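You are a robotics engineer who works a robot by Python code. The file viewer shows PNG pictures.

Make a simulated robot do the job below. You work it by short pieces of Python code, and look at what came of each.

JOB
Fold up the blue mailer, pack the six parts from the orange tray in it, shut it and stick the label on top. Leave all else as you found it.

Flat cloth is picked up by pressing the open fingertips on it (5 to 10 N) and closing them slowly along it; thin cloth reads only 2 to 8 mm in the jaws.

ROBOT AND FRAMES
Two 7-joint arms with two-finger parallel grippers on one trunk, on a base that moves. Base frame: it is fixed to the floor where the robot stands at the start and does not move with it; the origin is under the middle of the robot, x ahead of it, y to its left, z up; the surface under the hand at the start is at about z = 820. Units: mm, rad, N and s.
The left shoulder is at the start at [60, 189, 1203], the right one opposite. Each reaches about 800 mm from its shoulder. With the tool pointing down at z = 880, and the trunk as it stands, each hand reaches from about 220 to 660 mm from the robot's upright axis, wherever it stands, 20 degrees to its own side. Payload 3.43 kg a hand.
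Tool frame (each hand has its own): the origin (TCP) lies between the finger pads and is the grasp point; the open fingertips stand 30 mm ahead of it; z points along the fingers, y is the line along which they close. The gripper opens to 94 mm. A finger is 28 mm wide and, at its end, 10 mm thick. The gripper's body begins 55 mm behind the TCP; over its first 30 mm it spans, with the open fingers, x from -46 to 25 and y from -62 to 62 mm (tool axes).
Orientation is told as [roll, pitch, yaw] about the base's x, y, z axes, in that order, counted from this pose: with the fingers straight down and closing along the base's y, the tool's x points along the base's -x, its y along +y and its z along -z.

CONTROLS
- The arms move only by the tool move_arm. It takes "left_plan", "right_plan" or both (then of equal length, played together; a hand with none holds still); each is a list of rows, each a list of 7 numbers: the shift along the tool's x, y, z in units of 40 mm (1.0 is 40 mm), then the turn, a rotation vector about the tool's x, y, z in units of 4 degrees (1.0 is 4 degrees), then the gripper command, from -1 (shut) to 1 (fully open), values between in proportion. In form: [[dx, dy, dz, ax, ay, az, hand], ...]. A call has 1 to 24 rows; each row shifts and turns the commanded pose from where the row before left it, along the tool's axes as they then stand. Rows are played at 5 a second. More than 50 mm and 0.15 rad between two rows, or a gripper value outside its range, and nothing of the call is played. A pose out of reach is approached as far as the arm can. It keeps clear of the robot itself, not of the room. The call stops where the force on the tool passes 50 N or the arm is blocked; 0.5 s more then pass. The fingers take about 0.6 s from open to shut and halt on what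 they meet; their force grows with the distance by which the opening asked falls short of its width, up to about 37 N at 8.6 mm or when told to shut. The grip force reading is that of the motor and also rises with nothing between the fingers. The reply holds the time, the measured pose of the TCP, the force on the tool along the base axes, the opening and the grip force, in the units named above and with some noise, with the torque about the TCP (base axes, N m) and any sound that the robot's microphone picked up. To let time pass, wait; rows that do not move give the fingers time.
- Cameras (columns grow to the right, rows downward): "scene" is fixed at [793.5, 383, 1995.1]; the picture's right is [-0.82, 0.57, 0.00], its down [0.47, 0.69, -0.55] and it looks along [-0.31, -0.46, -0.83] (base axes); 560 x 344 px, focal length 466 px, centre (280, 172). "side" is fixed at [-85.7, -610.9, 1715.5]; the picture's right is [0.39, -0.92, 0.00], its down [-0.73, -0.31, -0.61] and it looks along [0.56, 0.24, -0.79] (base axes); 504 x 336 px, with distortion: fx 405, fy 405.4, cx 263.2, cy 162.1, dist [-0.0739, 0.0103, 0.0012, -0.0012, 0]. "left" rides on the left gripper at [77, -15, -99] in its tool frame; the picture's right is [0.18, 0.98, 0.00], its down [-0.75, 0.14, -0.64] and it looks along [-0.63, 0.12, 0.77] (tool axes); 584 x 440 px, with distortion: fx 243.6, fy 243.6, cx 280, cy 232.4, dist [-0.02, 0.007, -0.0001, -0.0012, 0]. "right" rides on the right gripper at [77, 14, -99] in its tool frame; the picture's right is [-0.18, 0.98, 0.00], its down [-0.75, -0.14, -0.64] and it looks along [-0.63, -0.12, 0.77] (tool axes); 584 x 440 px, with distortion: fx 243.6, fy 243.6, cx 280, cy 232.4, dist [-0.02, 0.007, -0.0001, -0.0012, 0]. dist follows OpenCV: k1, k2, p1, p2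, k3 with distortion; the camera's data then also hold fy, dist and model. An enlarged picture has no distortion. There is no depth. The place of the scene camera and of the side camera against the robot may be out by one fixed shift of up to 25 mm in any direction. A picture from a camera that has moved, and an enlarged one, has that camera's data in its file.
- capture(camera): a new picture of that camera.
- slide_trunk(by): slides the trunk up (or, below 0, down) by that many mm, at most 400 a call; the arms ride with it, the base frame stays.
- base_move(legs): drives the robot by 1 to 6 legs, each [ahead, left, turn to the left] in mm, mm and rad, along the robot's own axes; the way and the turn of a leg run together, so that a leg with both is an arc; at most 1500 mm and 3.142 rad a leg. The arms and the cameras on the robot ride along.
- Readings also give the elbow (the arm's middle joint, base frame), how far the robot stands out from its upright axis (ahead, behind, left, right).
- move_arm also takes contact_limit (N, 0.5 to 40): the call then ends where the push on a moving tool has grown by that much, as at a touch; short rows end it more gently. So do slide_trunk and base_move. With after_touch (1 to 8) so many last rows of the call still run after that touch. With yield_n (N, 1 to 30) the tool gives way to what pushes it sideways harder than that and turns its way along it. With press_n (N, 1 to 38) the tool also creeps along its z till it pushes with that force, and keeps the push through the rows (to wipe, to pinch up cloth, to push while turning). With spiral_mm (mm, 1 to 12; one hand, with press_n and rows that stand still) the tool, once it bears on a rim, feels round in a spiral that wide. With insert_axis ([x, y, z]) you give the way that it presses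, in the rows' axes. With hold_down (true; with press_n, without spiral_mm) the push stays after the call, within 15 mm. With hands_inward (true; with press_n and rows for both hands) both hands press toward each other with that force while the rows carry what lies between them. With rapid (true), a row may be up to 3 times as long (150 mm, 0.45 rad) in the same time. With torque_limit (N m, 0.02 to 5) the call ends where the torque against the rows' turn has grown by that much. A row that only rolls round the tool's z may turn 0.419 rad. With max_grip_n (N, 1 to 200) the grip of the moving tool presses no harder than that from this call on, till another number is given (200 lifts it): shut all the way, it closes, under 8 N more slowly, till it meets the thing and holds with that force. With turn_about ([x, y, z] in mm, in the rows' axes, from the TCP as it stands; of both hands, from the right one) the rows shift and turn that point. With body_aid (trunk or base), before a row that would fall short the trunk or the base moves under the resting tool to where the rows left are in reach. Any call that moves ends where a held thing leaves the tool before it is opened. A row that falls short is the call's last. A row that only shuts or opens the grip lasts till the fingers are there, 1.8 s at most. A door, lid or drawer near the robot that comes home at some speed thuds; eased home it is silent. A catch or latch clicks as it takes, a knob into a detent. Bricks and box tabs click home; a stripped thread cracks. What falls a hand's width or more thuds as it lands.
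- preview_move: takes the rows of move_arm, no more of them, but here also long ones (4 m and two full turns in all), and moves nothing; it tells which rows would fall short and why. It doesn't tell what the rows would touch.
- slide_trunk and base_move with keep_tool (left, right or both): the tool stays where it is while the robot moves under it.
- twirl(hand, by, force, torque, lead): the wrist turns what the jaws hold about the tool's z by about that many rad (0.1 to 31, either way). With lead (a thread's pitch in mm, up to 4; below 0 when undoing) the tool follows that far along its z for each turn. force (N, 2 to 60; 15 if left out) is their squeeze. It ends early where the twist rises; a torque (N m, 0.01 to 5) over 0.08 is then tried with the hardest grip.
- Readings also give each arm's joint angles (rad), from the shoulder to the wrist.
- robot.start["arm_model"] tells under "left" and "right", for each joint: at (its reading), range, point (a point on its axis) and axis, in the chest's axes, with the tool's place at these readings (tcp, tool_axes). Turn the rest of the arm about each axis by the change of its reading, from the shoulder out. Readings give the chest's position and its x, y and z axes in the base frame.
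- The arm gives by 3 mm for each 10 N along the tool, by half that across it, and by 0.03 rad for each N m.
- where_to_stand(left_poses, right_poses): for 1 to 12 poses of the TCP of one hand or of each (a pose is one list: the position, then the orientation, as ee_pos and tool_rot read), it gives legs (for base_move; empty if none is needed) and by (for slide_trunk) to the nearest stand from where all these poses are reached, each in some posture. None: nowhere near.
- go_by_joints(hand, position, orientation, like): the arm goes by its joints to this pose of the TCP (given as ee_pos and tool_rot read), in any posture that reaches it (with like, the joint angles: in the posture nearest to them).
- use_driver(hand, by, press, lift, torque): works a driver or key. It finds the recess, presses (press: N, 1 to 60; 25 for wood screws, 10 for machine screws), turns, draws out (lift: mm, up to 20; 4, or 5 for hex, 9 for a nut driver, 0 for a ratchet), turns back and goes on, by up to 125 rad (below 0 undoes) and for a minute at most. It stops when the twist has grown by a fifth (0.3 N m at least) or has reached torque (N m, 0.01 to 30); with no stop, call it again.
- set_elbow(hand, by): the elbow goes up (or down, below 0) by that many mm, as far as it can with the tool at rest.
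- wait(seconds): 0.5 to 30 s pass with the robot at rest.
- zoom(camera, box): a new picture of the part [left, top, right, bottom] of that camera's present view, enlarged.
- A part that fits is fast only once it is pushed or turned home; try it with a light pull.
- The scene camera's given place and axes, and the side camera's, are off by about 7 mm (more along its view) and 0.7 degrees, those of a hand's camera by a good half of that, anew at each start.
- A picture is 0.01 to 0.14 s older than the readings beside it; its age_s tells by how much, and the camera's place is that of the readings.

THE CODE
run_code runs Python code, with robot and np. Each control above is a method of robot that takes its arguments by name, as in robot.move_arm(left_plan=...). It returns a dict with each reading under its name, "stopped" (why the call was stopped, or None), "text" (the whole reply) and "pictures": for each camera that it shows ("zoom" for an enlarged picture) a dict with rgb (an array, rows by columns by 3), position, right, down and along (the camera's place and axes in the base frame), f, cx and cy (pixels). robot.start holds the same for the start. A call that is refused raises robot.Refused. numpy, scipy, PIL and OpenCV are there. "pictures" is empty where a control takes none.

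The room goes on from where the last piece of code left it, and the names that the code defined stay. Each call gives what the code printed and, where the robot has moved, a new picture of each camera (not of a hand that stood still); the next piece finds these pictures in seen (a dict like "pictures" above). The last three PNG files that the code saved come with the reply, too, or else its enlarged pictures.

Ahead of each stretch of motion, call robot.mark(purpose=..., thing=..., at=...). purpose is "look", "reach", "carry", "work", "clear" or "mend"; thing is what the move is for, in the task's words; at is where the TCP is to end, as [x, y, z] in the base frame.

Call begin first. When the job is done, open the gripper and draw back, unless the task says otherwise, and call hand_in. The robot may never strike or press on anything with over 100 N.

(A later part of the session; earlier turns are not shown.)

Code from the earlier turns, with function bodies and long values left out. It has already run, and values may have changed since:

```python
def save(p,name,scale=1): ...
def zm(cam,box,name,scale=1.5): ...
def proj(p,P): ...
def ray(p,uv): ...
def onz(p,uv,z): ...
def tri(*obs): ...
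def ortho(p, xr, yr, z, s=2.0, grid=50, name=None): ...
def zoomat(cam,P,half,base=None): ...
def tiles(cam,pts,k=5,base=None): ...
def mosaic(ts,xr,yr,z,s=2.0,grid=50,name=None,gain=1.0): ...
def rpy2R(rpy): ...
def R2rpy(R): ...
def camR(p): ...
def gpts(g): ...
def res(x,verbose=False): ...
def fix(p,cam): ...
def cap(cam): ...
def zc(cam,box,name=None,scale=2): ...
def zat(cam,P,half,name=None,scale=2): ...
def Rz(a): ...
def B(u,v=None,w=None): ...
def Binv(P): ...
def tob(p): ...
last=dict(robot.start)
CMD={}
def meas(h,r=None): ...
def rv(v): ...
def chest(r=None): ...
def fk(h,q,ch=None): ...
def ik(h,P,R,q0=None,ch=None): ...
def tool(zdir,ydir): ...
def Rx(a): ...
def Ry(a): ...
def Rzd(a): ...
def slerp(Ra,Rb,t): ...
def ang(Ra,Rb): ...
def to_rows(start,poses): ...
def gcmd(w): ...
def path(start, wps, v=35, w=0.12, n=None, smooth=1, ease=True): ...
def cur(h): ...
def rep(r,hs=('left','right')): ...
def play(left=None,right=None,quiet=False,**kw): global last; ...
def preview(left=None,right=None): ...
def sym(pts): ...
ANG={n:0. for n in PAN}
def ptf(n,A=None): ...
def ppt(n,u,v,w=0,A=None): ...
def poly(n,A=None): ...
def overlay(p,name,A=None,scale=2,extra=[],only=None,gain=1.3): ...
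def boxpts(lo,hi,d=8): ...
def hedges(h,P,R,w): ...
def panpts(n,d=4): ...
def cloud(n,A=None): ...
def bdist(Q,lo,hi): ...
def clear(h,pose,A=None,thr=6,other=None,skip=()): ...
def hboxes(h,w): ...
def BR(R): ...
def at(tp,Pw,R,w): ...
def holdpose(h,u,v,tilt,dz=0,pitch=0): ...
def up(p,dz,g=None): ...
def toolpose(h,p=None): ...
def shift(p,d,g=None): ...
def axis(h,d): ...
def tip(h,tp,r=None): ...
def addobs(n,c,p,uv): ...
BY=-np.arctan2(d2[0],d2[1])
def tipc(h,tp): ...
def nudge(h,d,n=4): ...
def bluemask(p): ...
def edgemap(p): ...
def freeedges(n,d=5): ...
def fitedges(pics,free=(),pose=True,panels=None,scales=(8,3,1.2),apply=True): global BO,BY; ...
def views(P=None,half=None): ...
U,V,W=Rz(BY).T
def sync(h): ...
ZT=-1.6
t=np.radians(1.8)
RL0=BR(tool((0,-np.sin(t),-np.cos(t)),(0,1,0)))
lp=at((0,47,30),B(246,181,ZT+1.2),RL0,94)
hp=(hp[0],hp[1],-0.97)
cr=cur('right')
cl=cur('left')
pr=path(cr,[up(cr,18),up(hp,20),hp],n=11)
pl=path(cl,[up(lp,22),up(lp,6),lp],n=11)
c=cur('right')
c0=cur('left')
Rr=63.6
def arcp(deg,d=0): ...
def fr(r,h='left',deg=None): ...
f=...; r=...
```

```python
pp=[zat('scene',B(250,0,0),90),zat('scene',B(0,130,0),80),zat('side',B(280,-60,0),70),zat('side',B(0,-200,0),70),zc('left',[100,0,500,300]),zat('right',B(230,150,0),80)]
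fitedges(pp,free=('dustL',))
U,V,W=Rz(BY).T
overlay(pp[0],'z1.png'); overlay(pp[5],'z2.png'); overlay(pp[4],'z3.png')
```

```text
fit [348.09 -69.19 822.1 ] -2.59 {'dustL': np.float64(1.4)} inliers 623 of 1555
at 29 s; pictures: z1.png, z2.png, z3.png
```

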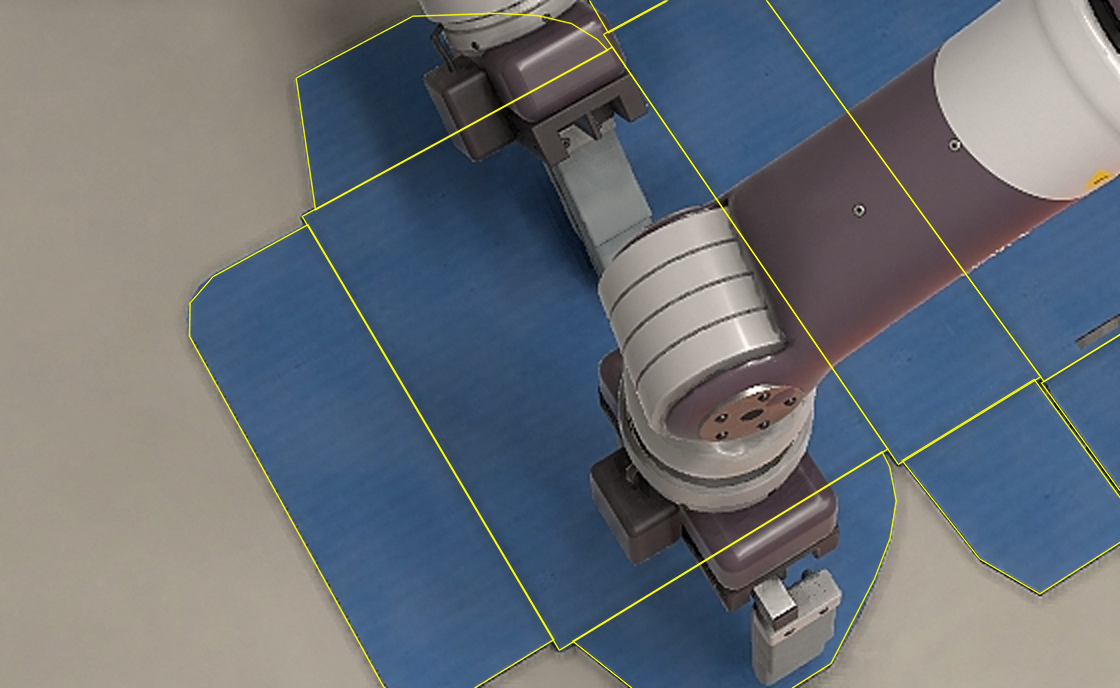

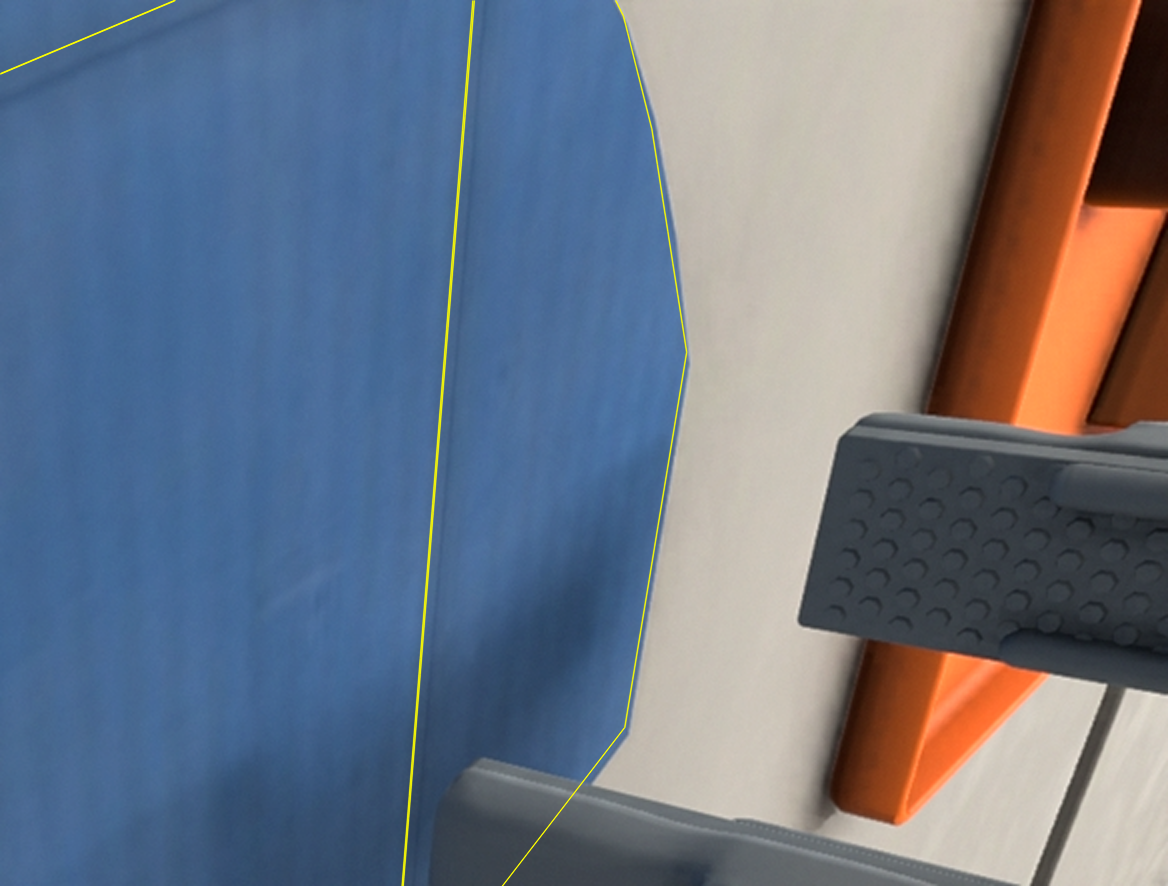

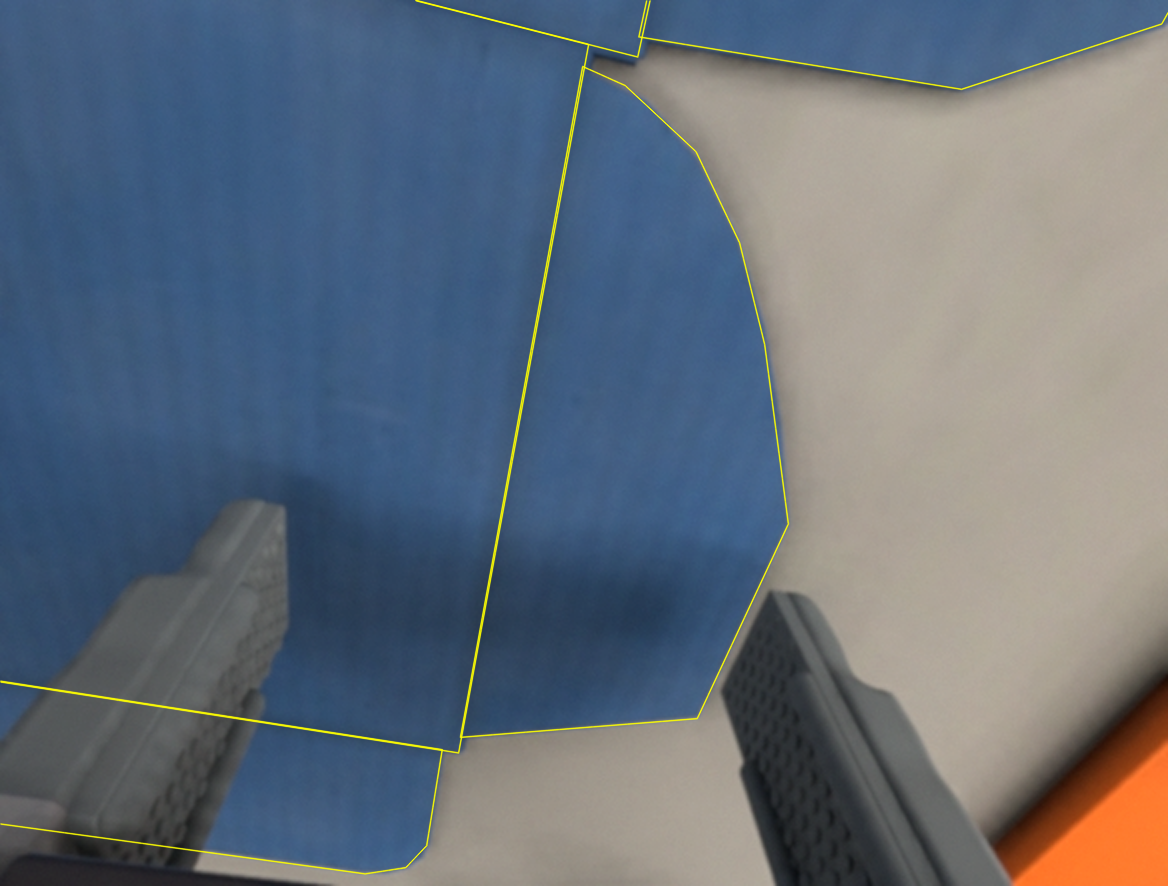

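```python
ANG['dustL']=1.0
robot.mark(purpose='mend',thing='edge of the lid flap, which slipped off the fingertip',at=[float(a) for a in c0[0]+5*V])
e=shift(c0,5.5*V-0.5*W); c=cur('left')
r=play(left=[shift(c,7*V-5*W),shift(e,12*W+1*V),shift(e,3*W+1*V),e,shift(e,-2*V),shift(e,-4*V),shift(e,-5.8*V),shift(e,-5.8*V),shift(e,-5.8*V),shift(e,-5.8*V)],quiet=True); f=fr(r,deg=0)
print(tip('left',(0,47,30)),tipc('left',(0,47,30)))
zat('right',B(245,178,10),40,'z2.png');
```

```text
F(uvw) [-0.11 11.33  0.75] radial 11.33 tangential 0.75
[243.66 178.49  -0.78] [243.67 178.05  -0.95]
at 32 s; pictures: scene, left, side, z2.png
```

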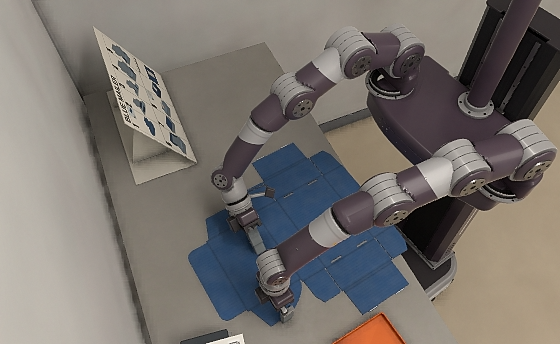

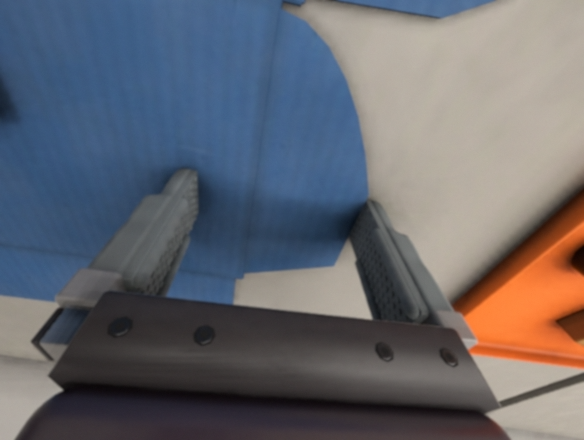

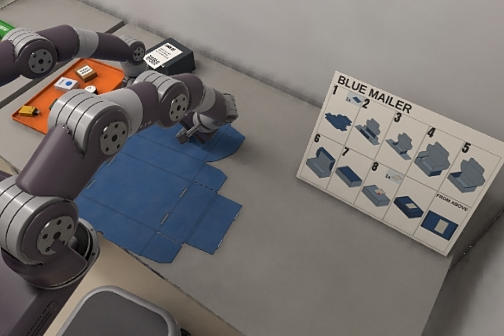

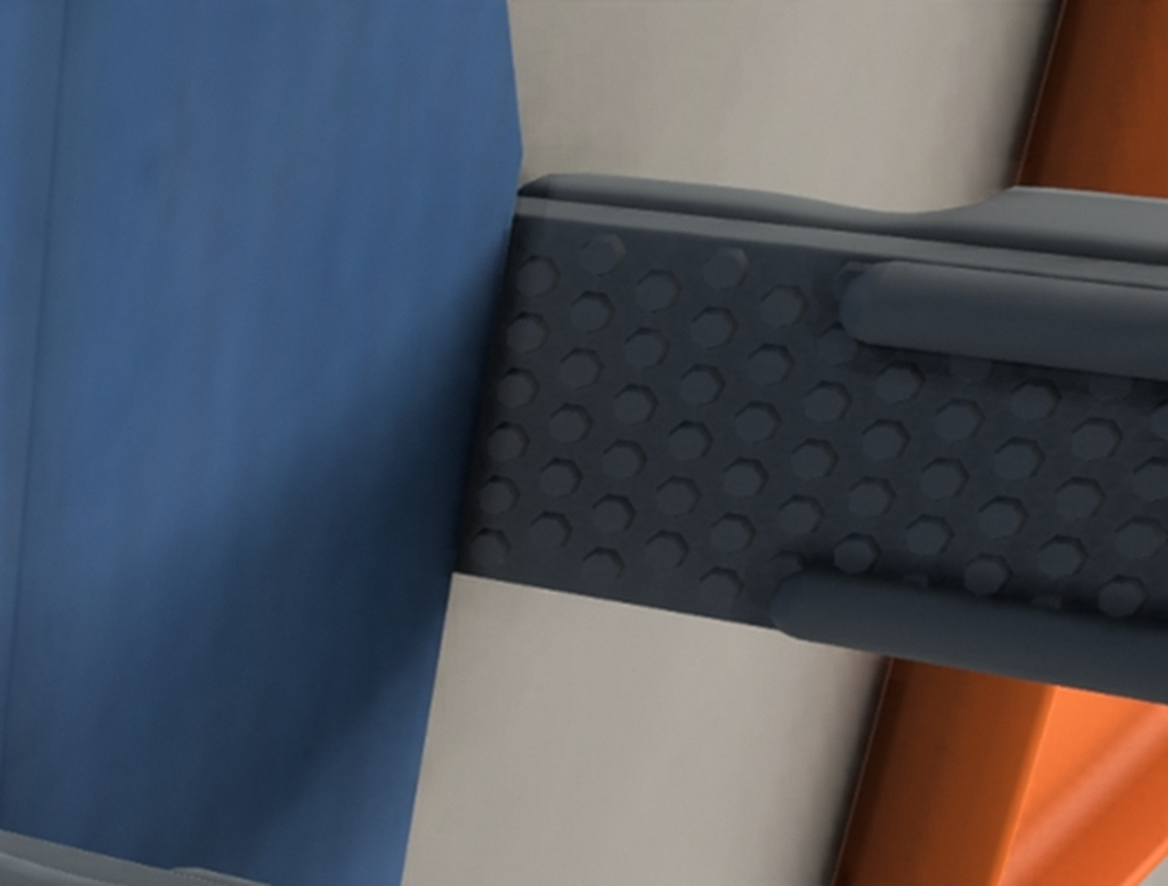

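```python
c0=cur('left'); robot.mark(purpose='work',thing='blue mailer: raise the side flap of the lid',at=[float(a) for a in arcp(55)[0]])
def arcq(deg): return shift(arcp(deg),-np.interp(deg,[0,12,25,40,55],[0,1.3,2.5,3.8,6.5])*V)
r=play(left=[arcq(d) for d in(2,5,9,14,18,20,20,20)],quiet=True); f=fr(r,deg=20)
zat('right',B(245,170,20),60,'z1.png')
if f[1]>3:
    r=play(left=[arcq(d) for d in(24,30,36,40,40,40)],quiet=True); f=fr(r,deg=40)
    zat('right',B(245,160,30),60,'z2.png')
```

```text
F(uvw) [ 0.62 12.22  2.48] radial 12.33 tangential -1.85
F(uvw) [0.06 2.61 2.11] radial 3.35 tangential -0.06
at 35 s; pictures: scene, left, side, z1.png, z2.png
```

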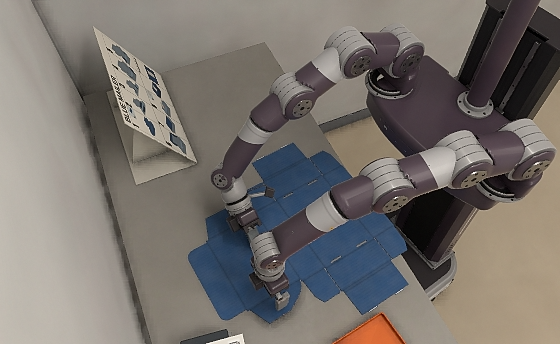

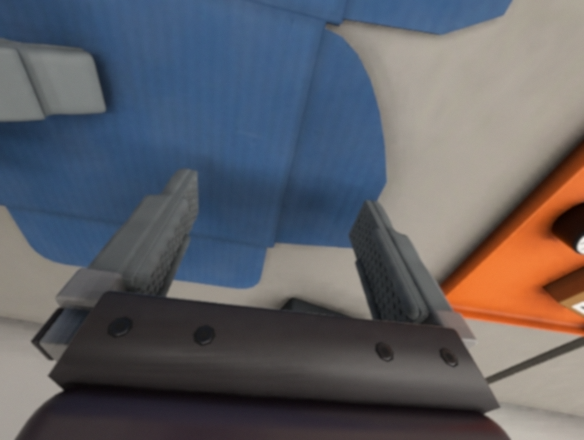

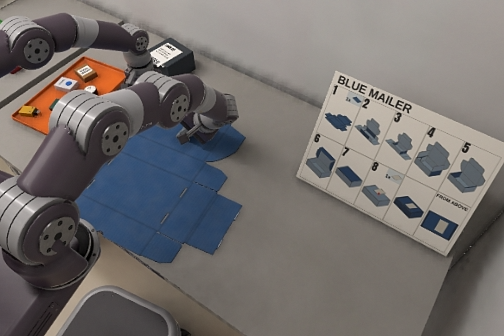

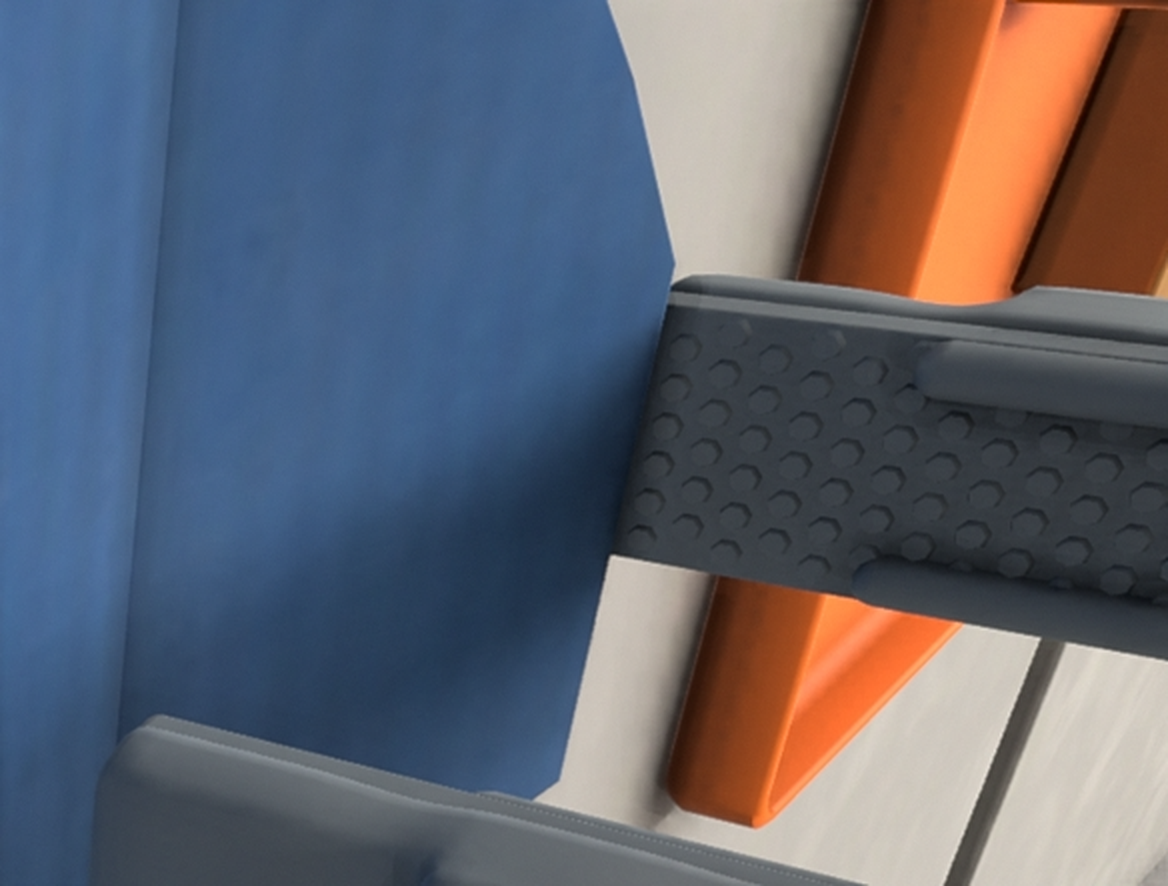

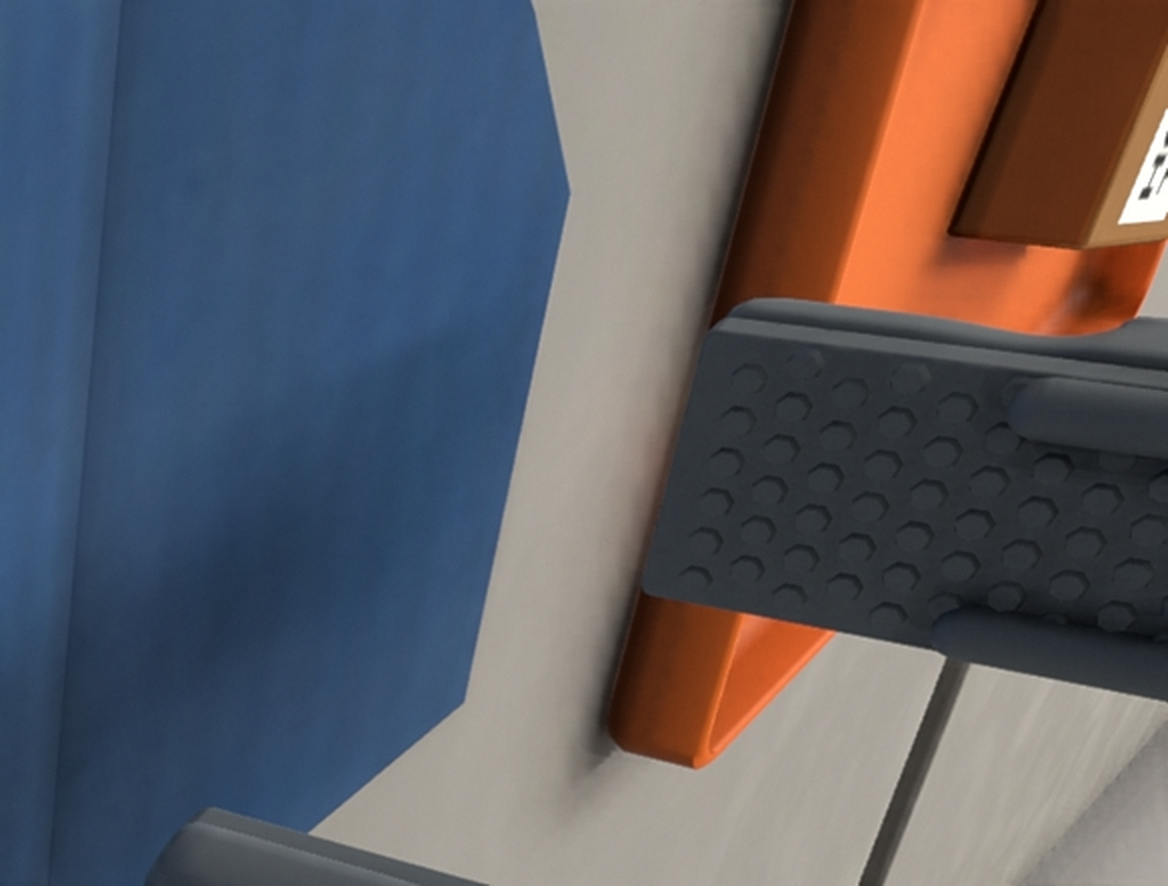

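```python
ANG['dustL']=20
pp=[zat('scene',B(250,0,0),90),zat('scene',B(0,130,0),80),zat('side',B(280,-60,0),70),zat('side',B(0,-200,0),70),zc('left',[100,0,500,300]),zat('right',B(230,150,0),80)]
fitedges(pp,free=('dustL',))
U,V,W=Rz(BY).T
overlay(pp[0],'z1.png'); overlay(pp[5],'z2.png'); overlay(pp[4],'z3.png')
print(tip('left',(0,47,30)),tipc('left',(0,47,30)))
```

```text
fit [348.57 -69.22 822.1 ] -2.77 {'dustL': np.float64(17.1)} inliers 635 of 1574
[243.79 155.92  39.19] [241.79 155.44  39.73]
at 35 s; pictures: z1.png, z2.png, z3.png
```

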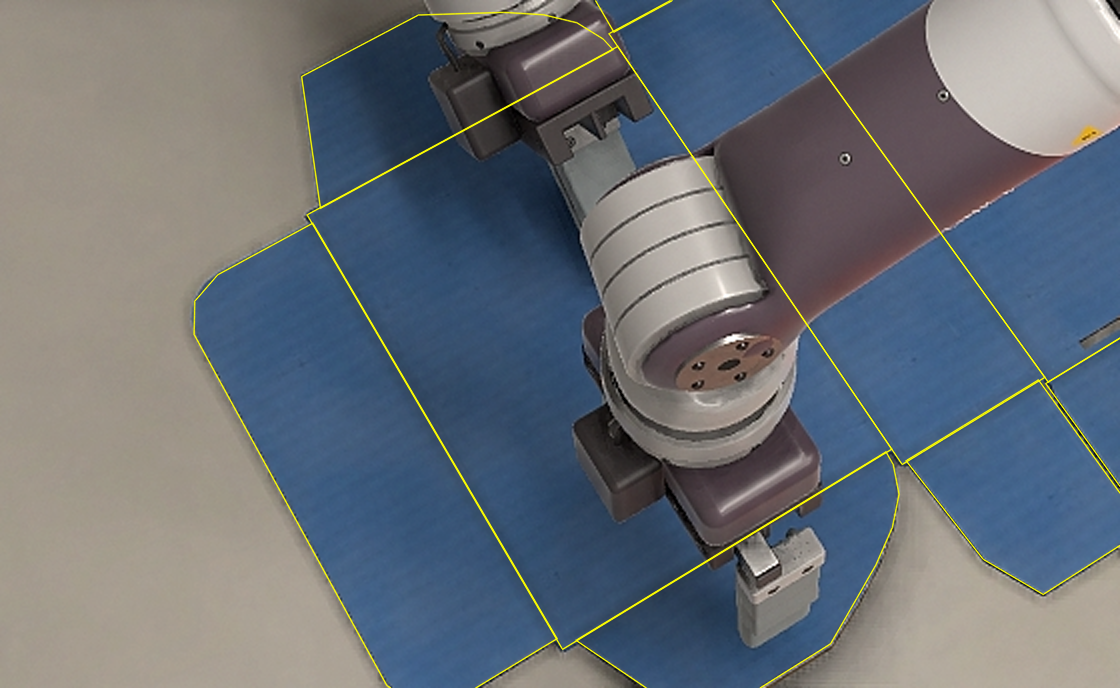

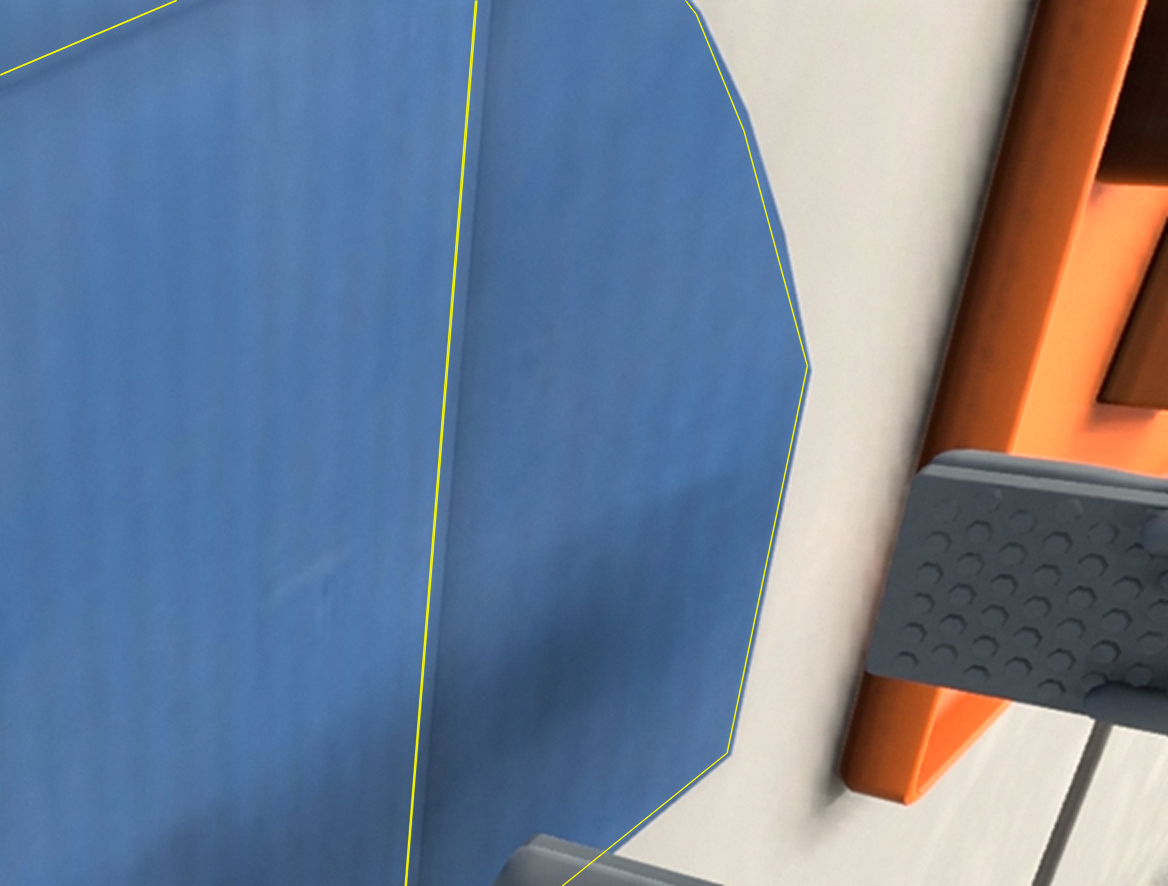

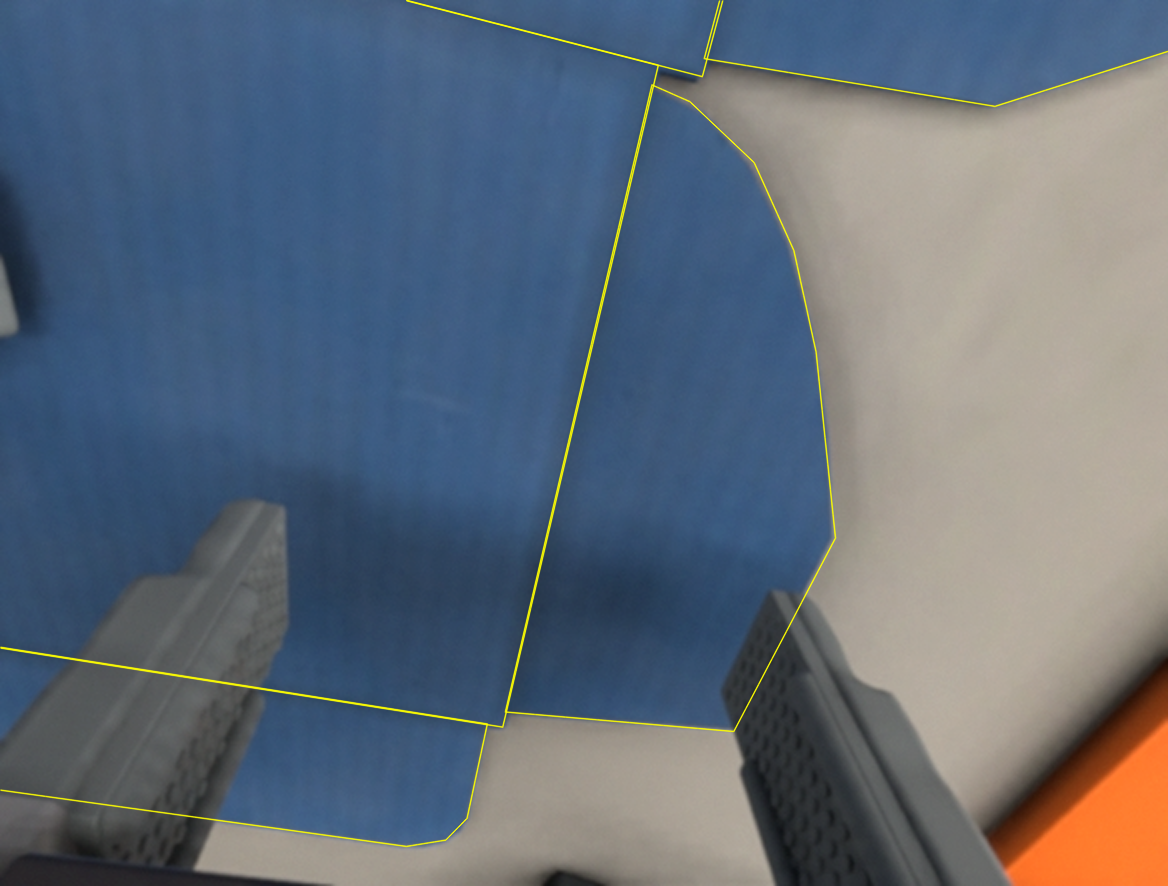

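```python
def nrm(n,A): return Rz(BY)@ptf(n,A)[0]@np.array([0,0,1.])
def fdist(h,pose,n,A,parts):
    P,R,g=pose; Q=(cloud(n,A)-P)@R; hb=hboxes(h,(g+1)*47); return min(bdist(Q,*hb[k]) for k in parts)
def touchpose(h,n,A,uv,R,w,tp,parts,side=-1,gap=0.0):
    # finger point tp at panel point uv, then backed off along the panel's normal till it only just touches
    N=side*nrm(n,A); p=at(tp,ppt(n,uv[0],uv[1],-0.75,A),R,w)
    ts=np.arange(60,-1,-2.); d=[fdist(h,shift(p,t*N),n,A,parts) for t in ts]
    i=next((i for i,a in enumerate(d) if a<0.75+gap),len(ts)-1); lo,hi=ts[i],ts[i]+2
    for _ in range(5):
        m=(lo+hi)/2
        if fdist(h,shift(p,m*N),n,A,parts)<0.75+gap: lo=m
        else: hi=m
    return shift(p,hi*N)
def ikpath(h,ps,ch=None,q=None,show=True):
    q=np.array(last[h+'_joint angles']) if q is None else q; out=[]
    for p in ps:
        q,e=ik(h,p[0],p[1],q,ch); out.append((q,e))
        if show: print('  ',Binv(p[0]).round(0),q,round(e,1))
    return out
for (u,v,t,pt) in[(-56,-98,52,0),(-56,-98,50,10),(-56,-95,45,15)]:
    hp=holdpose('right',u,v,t,pitch=pt); print(u,v,t,pt,ik('right',hp[0],hp[1]))
    for A in[dict(back=115,lid=12),dict(back=125,lid=12),dict(back=132,lid=12)]: print('   ',A,clear('right',hp,A,10,skip=('floor',)))
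def lidstate(psi): 
    f=min(1,psi/20); return dict(back=psi,lid=11*f,dustL=17+9*min(1,psi/8))
def lidpose(psi,w=70):
    A=lidstate(psi); ks=[0,30,60,90,120,135]
    z=[np.interp(psi,ks,a) for a in zip((0.48,-0.62,-0.62),(0.47,-0.68,-0.57),(0.40,-0.72,-0.57),(0.25,-0.74,-0.62),(0.15,-0.74,-0.65),(0.1,-0.74,-0.66))]
    z=Rz(BY)@np.array(z); R=tool(z,-nrm('dustL',A))
    return touchpose('left','dustL',A,(np.interp(psi,[0,60,120],[232,236,228]),np.interp(psi,[0,8,25],[163,154,148])),R,w,(0,w/2,30),('f+','F+'))
PS=[0,3,8,15,25,35,45,55,65,75,85,95,105,115,125]; LP=[lidpose(a) for a in PS]
ikpath('left',LP)
for a,p in zip(PS,LP): print(a,clear('left',p,lidstate(a),6))
```

```text
-56 -98 52 0 (array([ 0.61,  0.69,  1.18,  1.3 ,  1.03,  0.89, -1.6 ]), np.float64(0.0012788189183628557))
    {'back': 115, 'lid': 12} {'f+/table': 9.4, 'f-/table': 1.5}
    {'back': 125, 'lid': 12} {'body/dustR': 9.5, 'bump/dustR': 0.3, 'body2/dustR': -4.4, 'wrist/dustR': -0.4, 'f+/table': 9.4, 'f-/table': 1.5}
    {'back': 132, 'lid': 12} {'body/dustR': -5.3, 'bump/dustR': -9.5, 'body2/dustR': -14.2, 'wrist/dustR': -0.4, 'f+/table': 9.4, 'f-/table': 1.5}
-56 -98 50 10 (array([ 0.65,  0.58,  1.34,  1.28,  1.15,  0.86, -1.86]), np.float64(0.0016736567592276054))
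    {'back': 115, 'lid': 12} {'f+/table': 6.6, 'f-/table': -0.9}
    {'back': 125, 'lid': 12} {'bump/dustR': 3.4, 'body2/dustR': 4.6, 'wrist/dustR': 0.0, 'f+/table': 6.6, 'f-/table': -0.9}
    {'back': 132, 'lid': 12} {'body/dustR': 0.4, 'bump/dustR': -9.5, 'body2/dustR': -11.0, 'wrist/dustR': -3.6, 'f+/table': 6.6, 'f-/table': -0.9}
-56 -95 45 15 (array([ 0.63,  0.42,  1.5 ,  1.28,  1.3 ,  0.8 , -2.01]), np.float64(0.0021055464001789592))
    {'back': 115, 'lid': 12} {'f+/table': 4.7, 'f-/table': -2.1}
    {'back': 125, 'lid': 12} {'bump/dustR': 1.4, 'body2/dustR': 9.8, 'wrist/dustR': -0.2, 'f+/table': 4.7, 'f-/table': -2.1}
    {'back': 132, 'lid': 12} {'body/dustR': 2.5, 'bump/dustR': -10.8, 'body2/dustR': -8.2, 'wrist/dustR': -12.4, 'f+/table': 4.7, 'f-/table': -2.1}
   [225. 161.  51.] [ 0.05  0.88  1.31  0.27  1.45  0.74 -0.83] 0.0
   [221. 156.  61.] [ 0.05  0.82  1.37  0.25  1.45  0.74 -0.91] 0.0
   [213. 149.  77.] [ 0.04  0.72  1.47  0.23  1.44  0.75 -1.06] 0.0
   [201. 147.  95.] [ 0.04  0.6   1.59  0.21  1.43  0.77 -1.21] 0.0
   [183. 144. 116.] [ 0.05  0.44  1.63  0.38  1.49  0.79 -1.5 ] 0.0
   [162. 145. 134.] [ 0.06  0.3   1.63  0.57  1.52  0.82 -1.74] 0.0
   [139. 147. 149.] [ 0.08  0.17  1.63  0.74  1.51  0.85 -1.95] 0.0
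   [112. 148. 161.] [ 0.1   0.05  1.63  0.91  1.51  0.88 -2.15] 0.0
   [ 83. 150. 168.] [ 0.13 -0.05  1.63  1.05  1.48  0.9  -2.32] 0.0
   [ 51. 152. 170.] [ 0.15 -0.14  1.63  1.18  1.42  0.91 -2.47] 0.0
   [ 24. 155. 166.] [ 0.18 -0.18  1.63  1.26  1.36  0.93 -2.61] 0.0
   [ -1. 159. 158.] [ 0.21 -0.19  1.61  1.35  1.33  0.93 -2.77] 0.0
   [-24. 162. 145.] [ 0.24 -0.18  1.63  1.39  1.3   0.93 -2.94] 0.0
   [-44. 166. 129.] [ 0.25 -0.15  1.63  1.37  1.19  0.91 -2.97] 13.7
   [-61. 170. 110.] [ 0.24 -0.09  1.63  1.31  1.07  0.9  -2.97] 32.4
0 {'f+/dustL': 0.8, 'F+/dustL': 5.7, 'f+/table': -3.1}
3 {'f+/dustL': 0.8, 'F+/dustL': 2.9}
8 {'f+/dustL': 1.5, 'F+/dustL': 0.8}
15 {'f+/dustL': 2.7, 'F+/dustL': 0.8}
25 {'f+/dustL': 3.8, 'F+/dustL': 0.8}
35 {'f+/dustL': 3.9, 'F+/dustL': 0.8}
45 {'f+/dustL': 4.1, 'F+/dustL': 0.8}
55 {'f+/dustL': 3.9, 'F+/dustL': 0.8}
65 {'f+/dustL': 3.1, 'F+/dustL': 0.8}
75 {'f+/dustL': 1.0, 'F+/dustL': 0.8}
85 {'f+/dustL': 0.8, 'F+/dustL': 4.1}
95 {'f+/dustL': 0.8}
105 {'f+/dustL': 0.8}
115 {'f+/dustL': 0.8}
125 {'f+/dustL': 0.8}
at 35 s; pictures: none, as the robot has not moved
```

```python
def lidpose(psi,w=70):
    A=lidstate(psi); ks=[0,30,60,90,120,135]
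    z=[np.interp(psi,ks,a) for a in zip((0.48,-0.62,-0.62),(0.47,-0.68,-0.57),(0.40,-0.72,-0.57),(0.25,-0.73,-0.63),(0.15,-0.72,-0.67),(0.1,-0.72,-0.68))]
    z=Rz(BY)@np.array(z); R=tool(z,-nrm('dustL',lidstate(np.interp(psi,[0,50,135],[0,50,100]))))
    return touchpose('left','dustL',A,(np.interp(psi,[0,60,120],[232,236,228]),np.interp(psi,[0,8,25],[163,154,148])),R,w,(0,w/2,30),('f+','F+'))
LP=[lidpose(a) for a in PS]
o=ikpath('left',LP[8:])
for a,p in list(zip(PS,LP))[8:]: print(a,clear('left',p,lidstate(a),12))
hd=LP[0][1][:,2].copy(); hd[2]=0; hd/=np.linalg.norm(hd)
ent=shift(LP[0],3.8*W-12*hd); pre=shift(ent,-20*hd+3*W)
print('entry',clear('left',ent,ANG,6),'pre',clear('left',pre,ANG,10))
cl=cur('left'); sync('left'); cl=cur('left')
mid=(cl[0]*0.3+pre[0]*0.7+[0,0,26],slerp(cl[1],pre[1],0.6),0.7)
pl=path(cl,[mid,shift(pre,10*W),pre],n=14)
print([min(list(clear('left',p,ANG,50).values())) for p in pl])
hp=holdpose('right',-56,-98,52,dz=9); hp=(hp[0],hp[1],-0.97)
sync('right'); cr=cur('right'); pr=path(cr,[up(cr,25),up(hp,20),up(hp,5)],n=14)
preview(pl,pr);
```

```text
[ 84. 149. 171.] [ 0.12 -0.05  1.6   1.08  1.49  0.89 -2.24] 0.0
   [ 54. 150. 174.] [ 0.14 -0.15  1.63  1.18  1.42  0.9  -2.31] 0.0
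   [ 28. 152. 172.] [ 0.16 -0.21  1.63  1.26  1.35  0.91 -2.39] 0.0
   [  3. 154. 165.] [ 0.18 -0.24  1.63  1.34  1.32  0.91 -2.49] 0.0
   [-21. 157. 154.] [ 0.21 -0.24  1.63  1.41  1.3   0.9  -2.61] 0.0
   [-42. 159. 139.] [ 0.23 -0.21  1.63  1.45  1.29  0.89 -2.74] 0.0
   [-60. 161. 122.] [ 0.25 -0.15  1.63  1.47  1.29  0.87 -2.87] 0.0
65 {'f+/dustL': 1.4, 'F+/dustL': 0.8}
75 {'f+/dustL': 0.8, 'F+/dustL': 0.8}
85 {'f+/dustL': 0.8, 'F+/dustL': 3.8}
95 {'f+/dustL': 0.8, 'F+/dustL': 7.0}
105 {'f+/dustL': 0.8, 'F+/dustL': 9.9}
115 {'f+/dustL': 0.8}
125 {'f+/dustL': 0.8}
entry {'f+/dustL': 5.2, 'f+/table': 0.7} pre {'f+/table': 3.7}
[21.7, 19.3, 18.0, 17.7, 18.6, 20.3, 22.7, 24.0, 22.6, 20.1, 18.4, 17.6, 12.3, 3.7]
every row is in reach
at 35 s; pictures: scene, side
```

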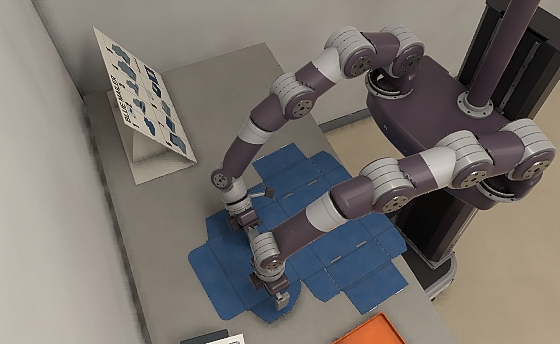

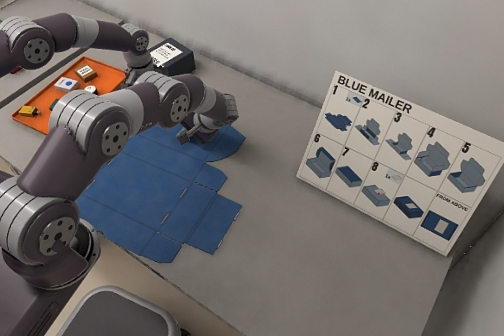

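```python
robot.mark(purpose='reach',thing='blue mailer: hold its floor, finger under the lid flap',at=[float(a) for a in pre[0]])
r=play(pl,pr)
def press(h,n,dz):
    sync(h); c=cur(h); robot.mark(purpose='work',thing='blue mailer: hold its floor down',at=[float(a) for a in c[0]-[0,0,dz]])
    return play(**{h:[shift(c,[0,0,-dz*0.6]),shift(c,[0,0,-dz]),shift(c,[0,0,-dz-2]),shift(c,[0,0,-dz-3])]},press_n=n,insert_axis=axis(h,[0,0,-1]),hold_down=True)
dz=tip('right',(0,-10,30))[2]+1; print('dz',dz)
r=press('right',25,dz)
pp=[zat('scene',B(250,0,0),90),zat('scene',B(0,130,0),80),zat('side',B(280,-60,0),70),zat('side',B(0,-200,0),70),cap('left')]
fitedges(pp,free=('dustL',)); U,V,W=Rz(BY).T
overlay(pp[0],'z1.png'); overlay(pp[4],'z2.png')
```

```text
t 38.5 stopped: None {"left joints allow a turn about the tool's z of": [2.269, -4.363], "right joints allow a turn about the tool's z of": [4.887, -1.571]}
  left P [564.7 108.  878.8] cmd-P [-1.78 -1.09  0.87] dR 0.4 F [0.0, 0.0, -0.5] T [0.0, 0.02, 0.0] w 69.9 0.2 q [ 0.13  0.89  0.89  0.95  1.68  0.78 -1.22]
  right P [ 288.1 -179.3  852.8] cmd-P [-1.04 -2.56  9.65] dR 0.8 F [0.5, 0.0, 0.8] T [-0.02, 0.01, 0.0] w 0.0 28.5 q [ 0.6   0.63  1.23  1.3   1.03  0.88 -1.59]
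dz 5.115326530456627
t 39.5 stopped: None {'right_still pressing with': 25, "right joints allow a turn about the tool's z of": [4.887, -1.571]}
  right P [ 287.7 -180.8  845.2] cmd-P [-0.27  0.51 -0.37] dR 1.4 F [1.9, 1.9, 32.1] T [0.62, -0.09, 0.05] w 0.0 28.3 q [ 0.61  0.69  1.22  1.26  1.02  0.91 -1.6 ]
fit [347.26 -69.17 822.1 ] -2.86 {'dustL': np.float64(16.2)} inliers 548 of 895
at 40 s; pictures: scene, right, left, side, z1.png, z2.png
```

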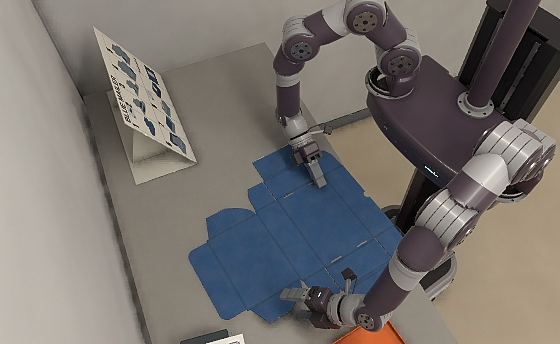

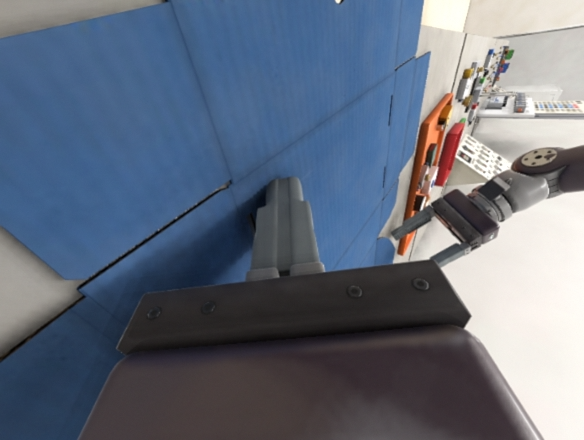

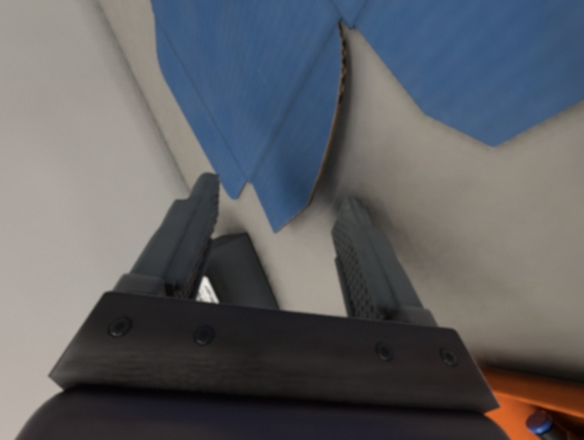

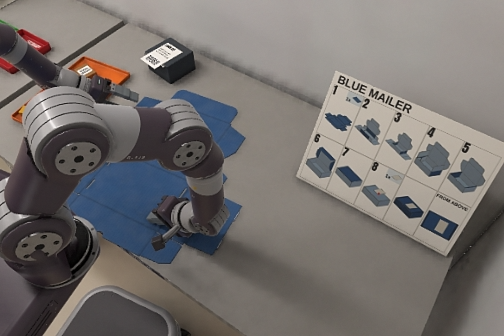

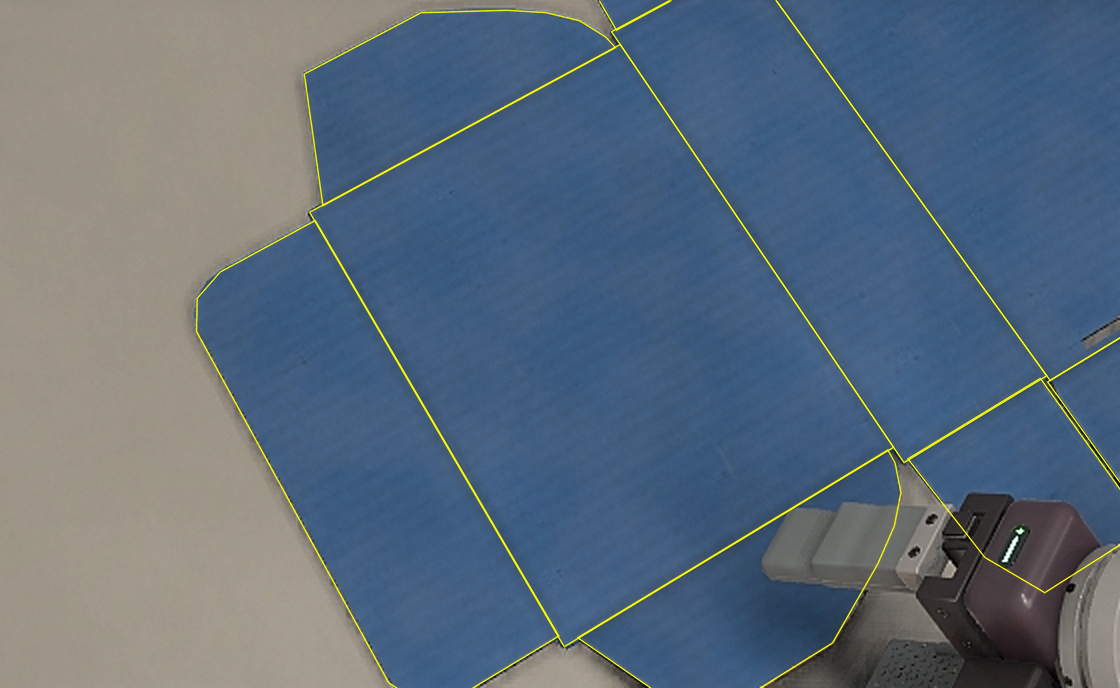

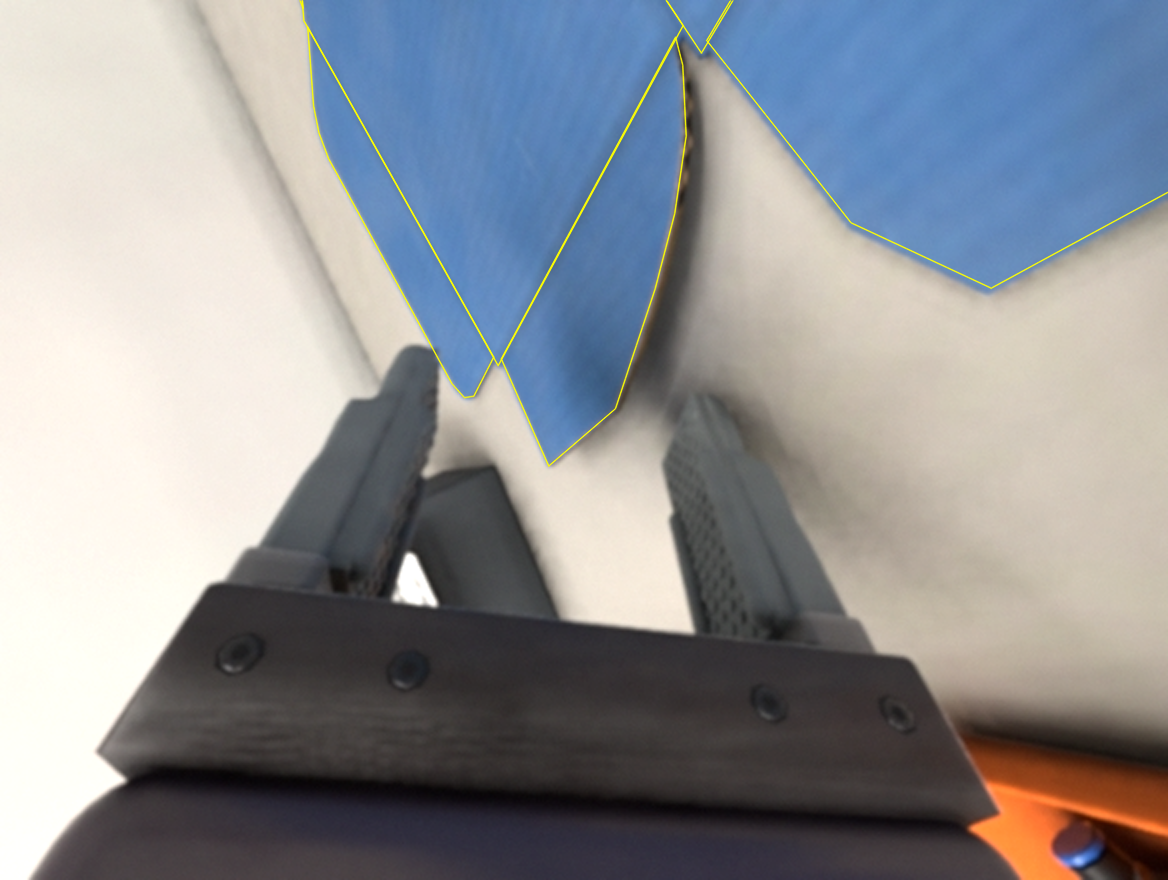

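```python
sync('left')
LPd={a:lidpose(a) for a in[0,3,8,15,25,35,45,55]}
hd=LPd[0][1][:,2].copy(); hd[2]=0; hd/=np.linalg.norm(hd)
ent=shift(LPd[0],4.3*W-9*hd)
pl=[shift(ent,-14*hd+1*W),shift(ent,-4*hd),shift(ent,3*hd+2*W)]+[LPd[3],LPd[8]]+path(LPd[8],[LPd[a] for a in(15,25,35,45,55)],n=9,smooth=0,ease=False); pl+=[pl[-1]]*2
robot.mark(purpose='work',thing='blue mailer: fold the back wall up',at=[float(a) for a in pl[-1][0]])
r=play(left=pl)
ANG.update(lidstate(55))
pp=[zat('scene',B(120,0,80),110),zat('side',B(120,0,80),110),cap('left'),cap('right')]
fitedges(pp,free=('back','lid','dustL'),scales=(15,6,3,1.2)); U,V,W=Rz(BY).T
overlay(pp[0],'z1.png'); overlay(pp[1],'z2.png'); overlay(pp[2],'z3.png')
```

```text
Traceback (most recent call last):
  File "code38", line 8, in <module>
    r=play(left=pl)
  File "code13", line 61, in play
    r=robot.move_arm(**{h+'_plan':to_rows(CMD[h],p[a:b]) for h,p in pl.items()},**kw); last=r
Refused: row 5 steps farther than a row can; nothing moved
at 40 s; pictures: scene, side
```

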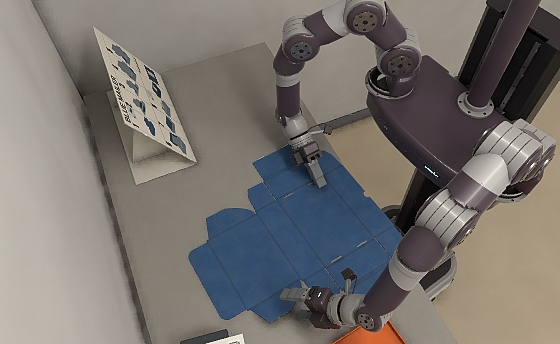

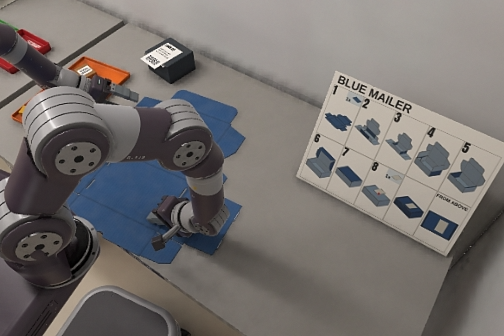

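```python
pl=[shift(ent,-14*hd+1*W),shift(ent,-4*hd),shift(ent,3*hd+2*W)]
pl+=path(pl[-1],[LPd[a] for a in(3,8,15,25,35,45,55)],v=20,w=0.11,smooth=0,ease=False); pl+=[pl[-1]]*2; print(len(pl))
r=play(left=pl)
ANG.update(lidstate(55))
pp=[zat('scene',B(120,0,80),110),zat('side',B(120,0,80),110),cap('left'),cap('right')]
fitedges(pp,free=('back','lid','dustL'),scales=(15,6,3,1.2)); U,V,W=Rz(BY).T
overlay(pp[0],'z1.png'); overlay(pp[1],'z2.png'); overlay(pp[2],'z3.png')
```

```text
16
t 43.6 stopped: None {'left_mean force': [0.05, -0.1, 0.19], 'right_mean force': [1.03, 0.07, 24.45], 'right_still pressing with': 25, "left joints allow a turn about the tool's z of": [0.873, -5.585]}
  left P [467.   72.2 986.1] cmd-P [ 0.12  0.72 -1.89] dR 0.3 F [-0.5, 0.4, 0.0] T [0.0, -0.01, 0.04] w 69.9 0.0 q [ 0.1   0.16  1.37  1.17  1.61  0.87 -2.27]
fit [349.72 -68.79 822.1 ] -3.5 {'back': np.float64(60.4), 'lid': np.float64(3.7), 'dustL': np.float64(30.0)} inliers 337 of 1440
at 44 s; pictures: scene, left, side, z1.png, z2.png, z3.png
```

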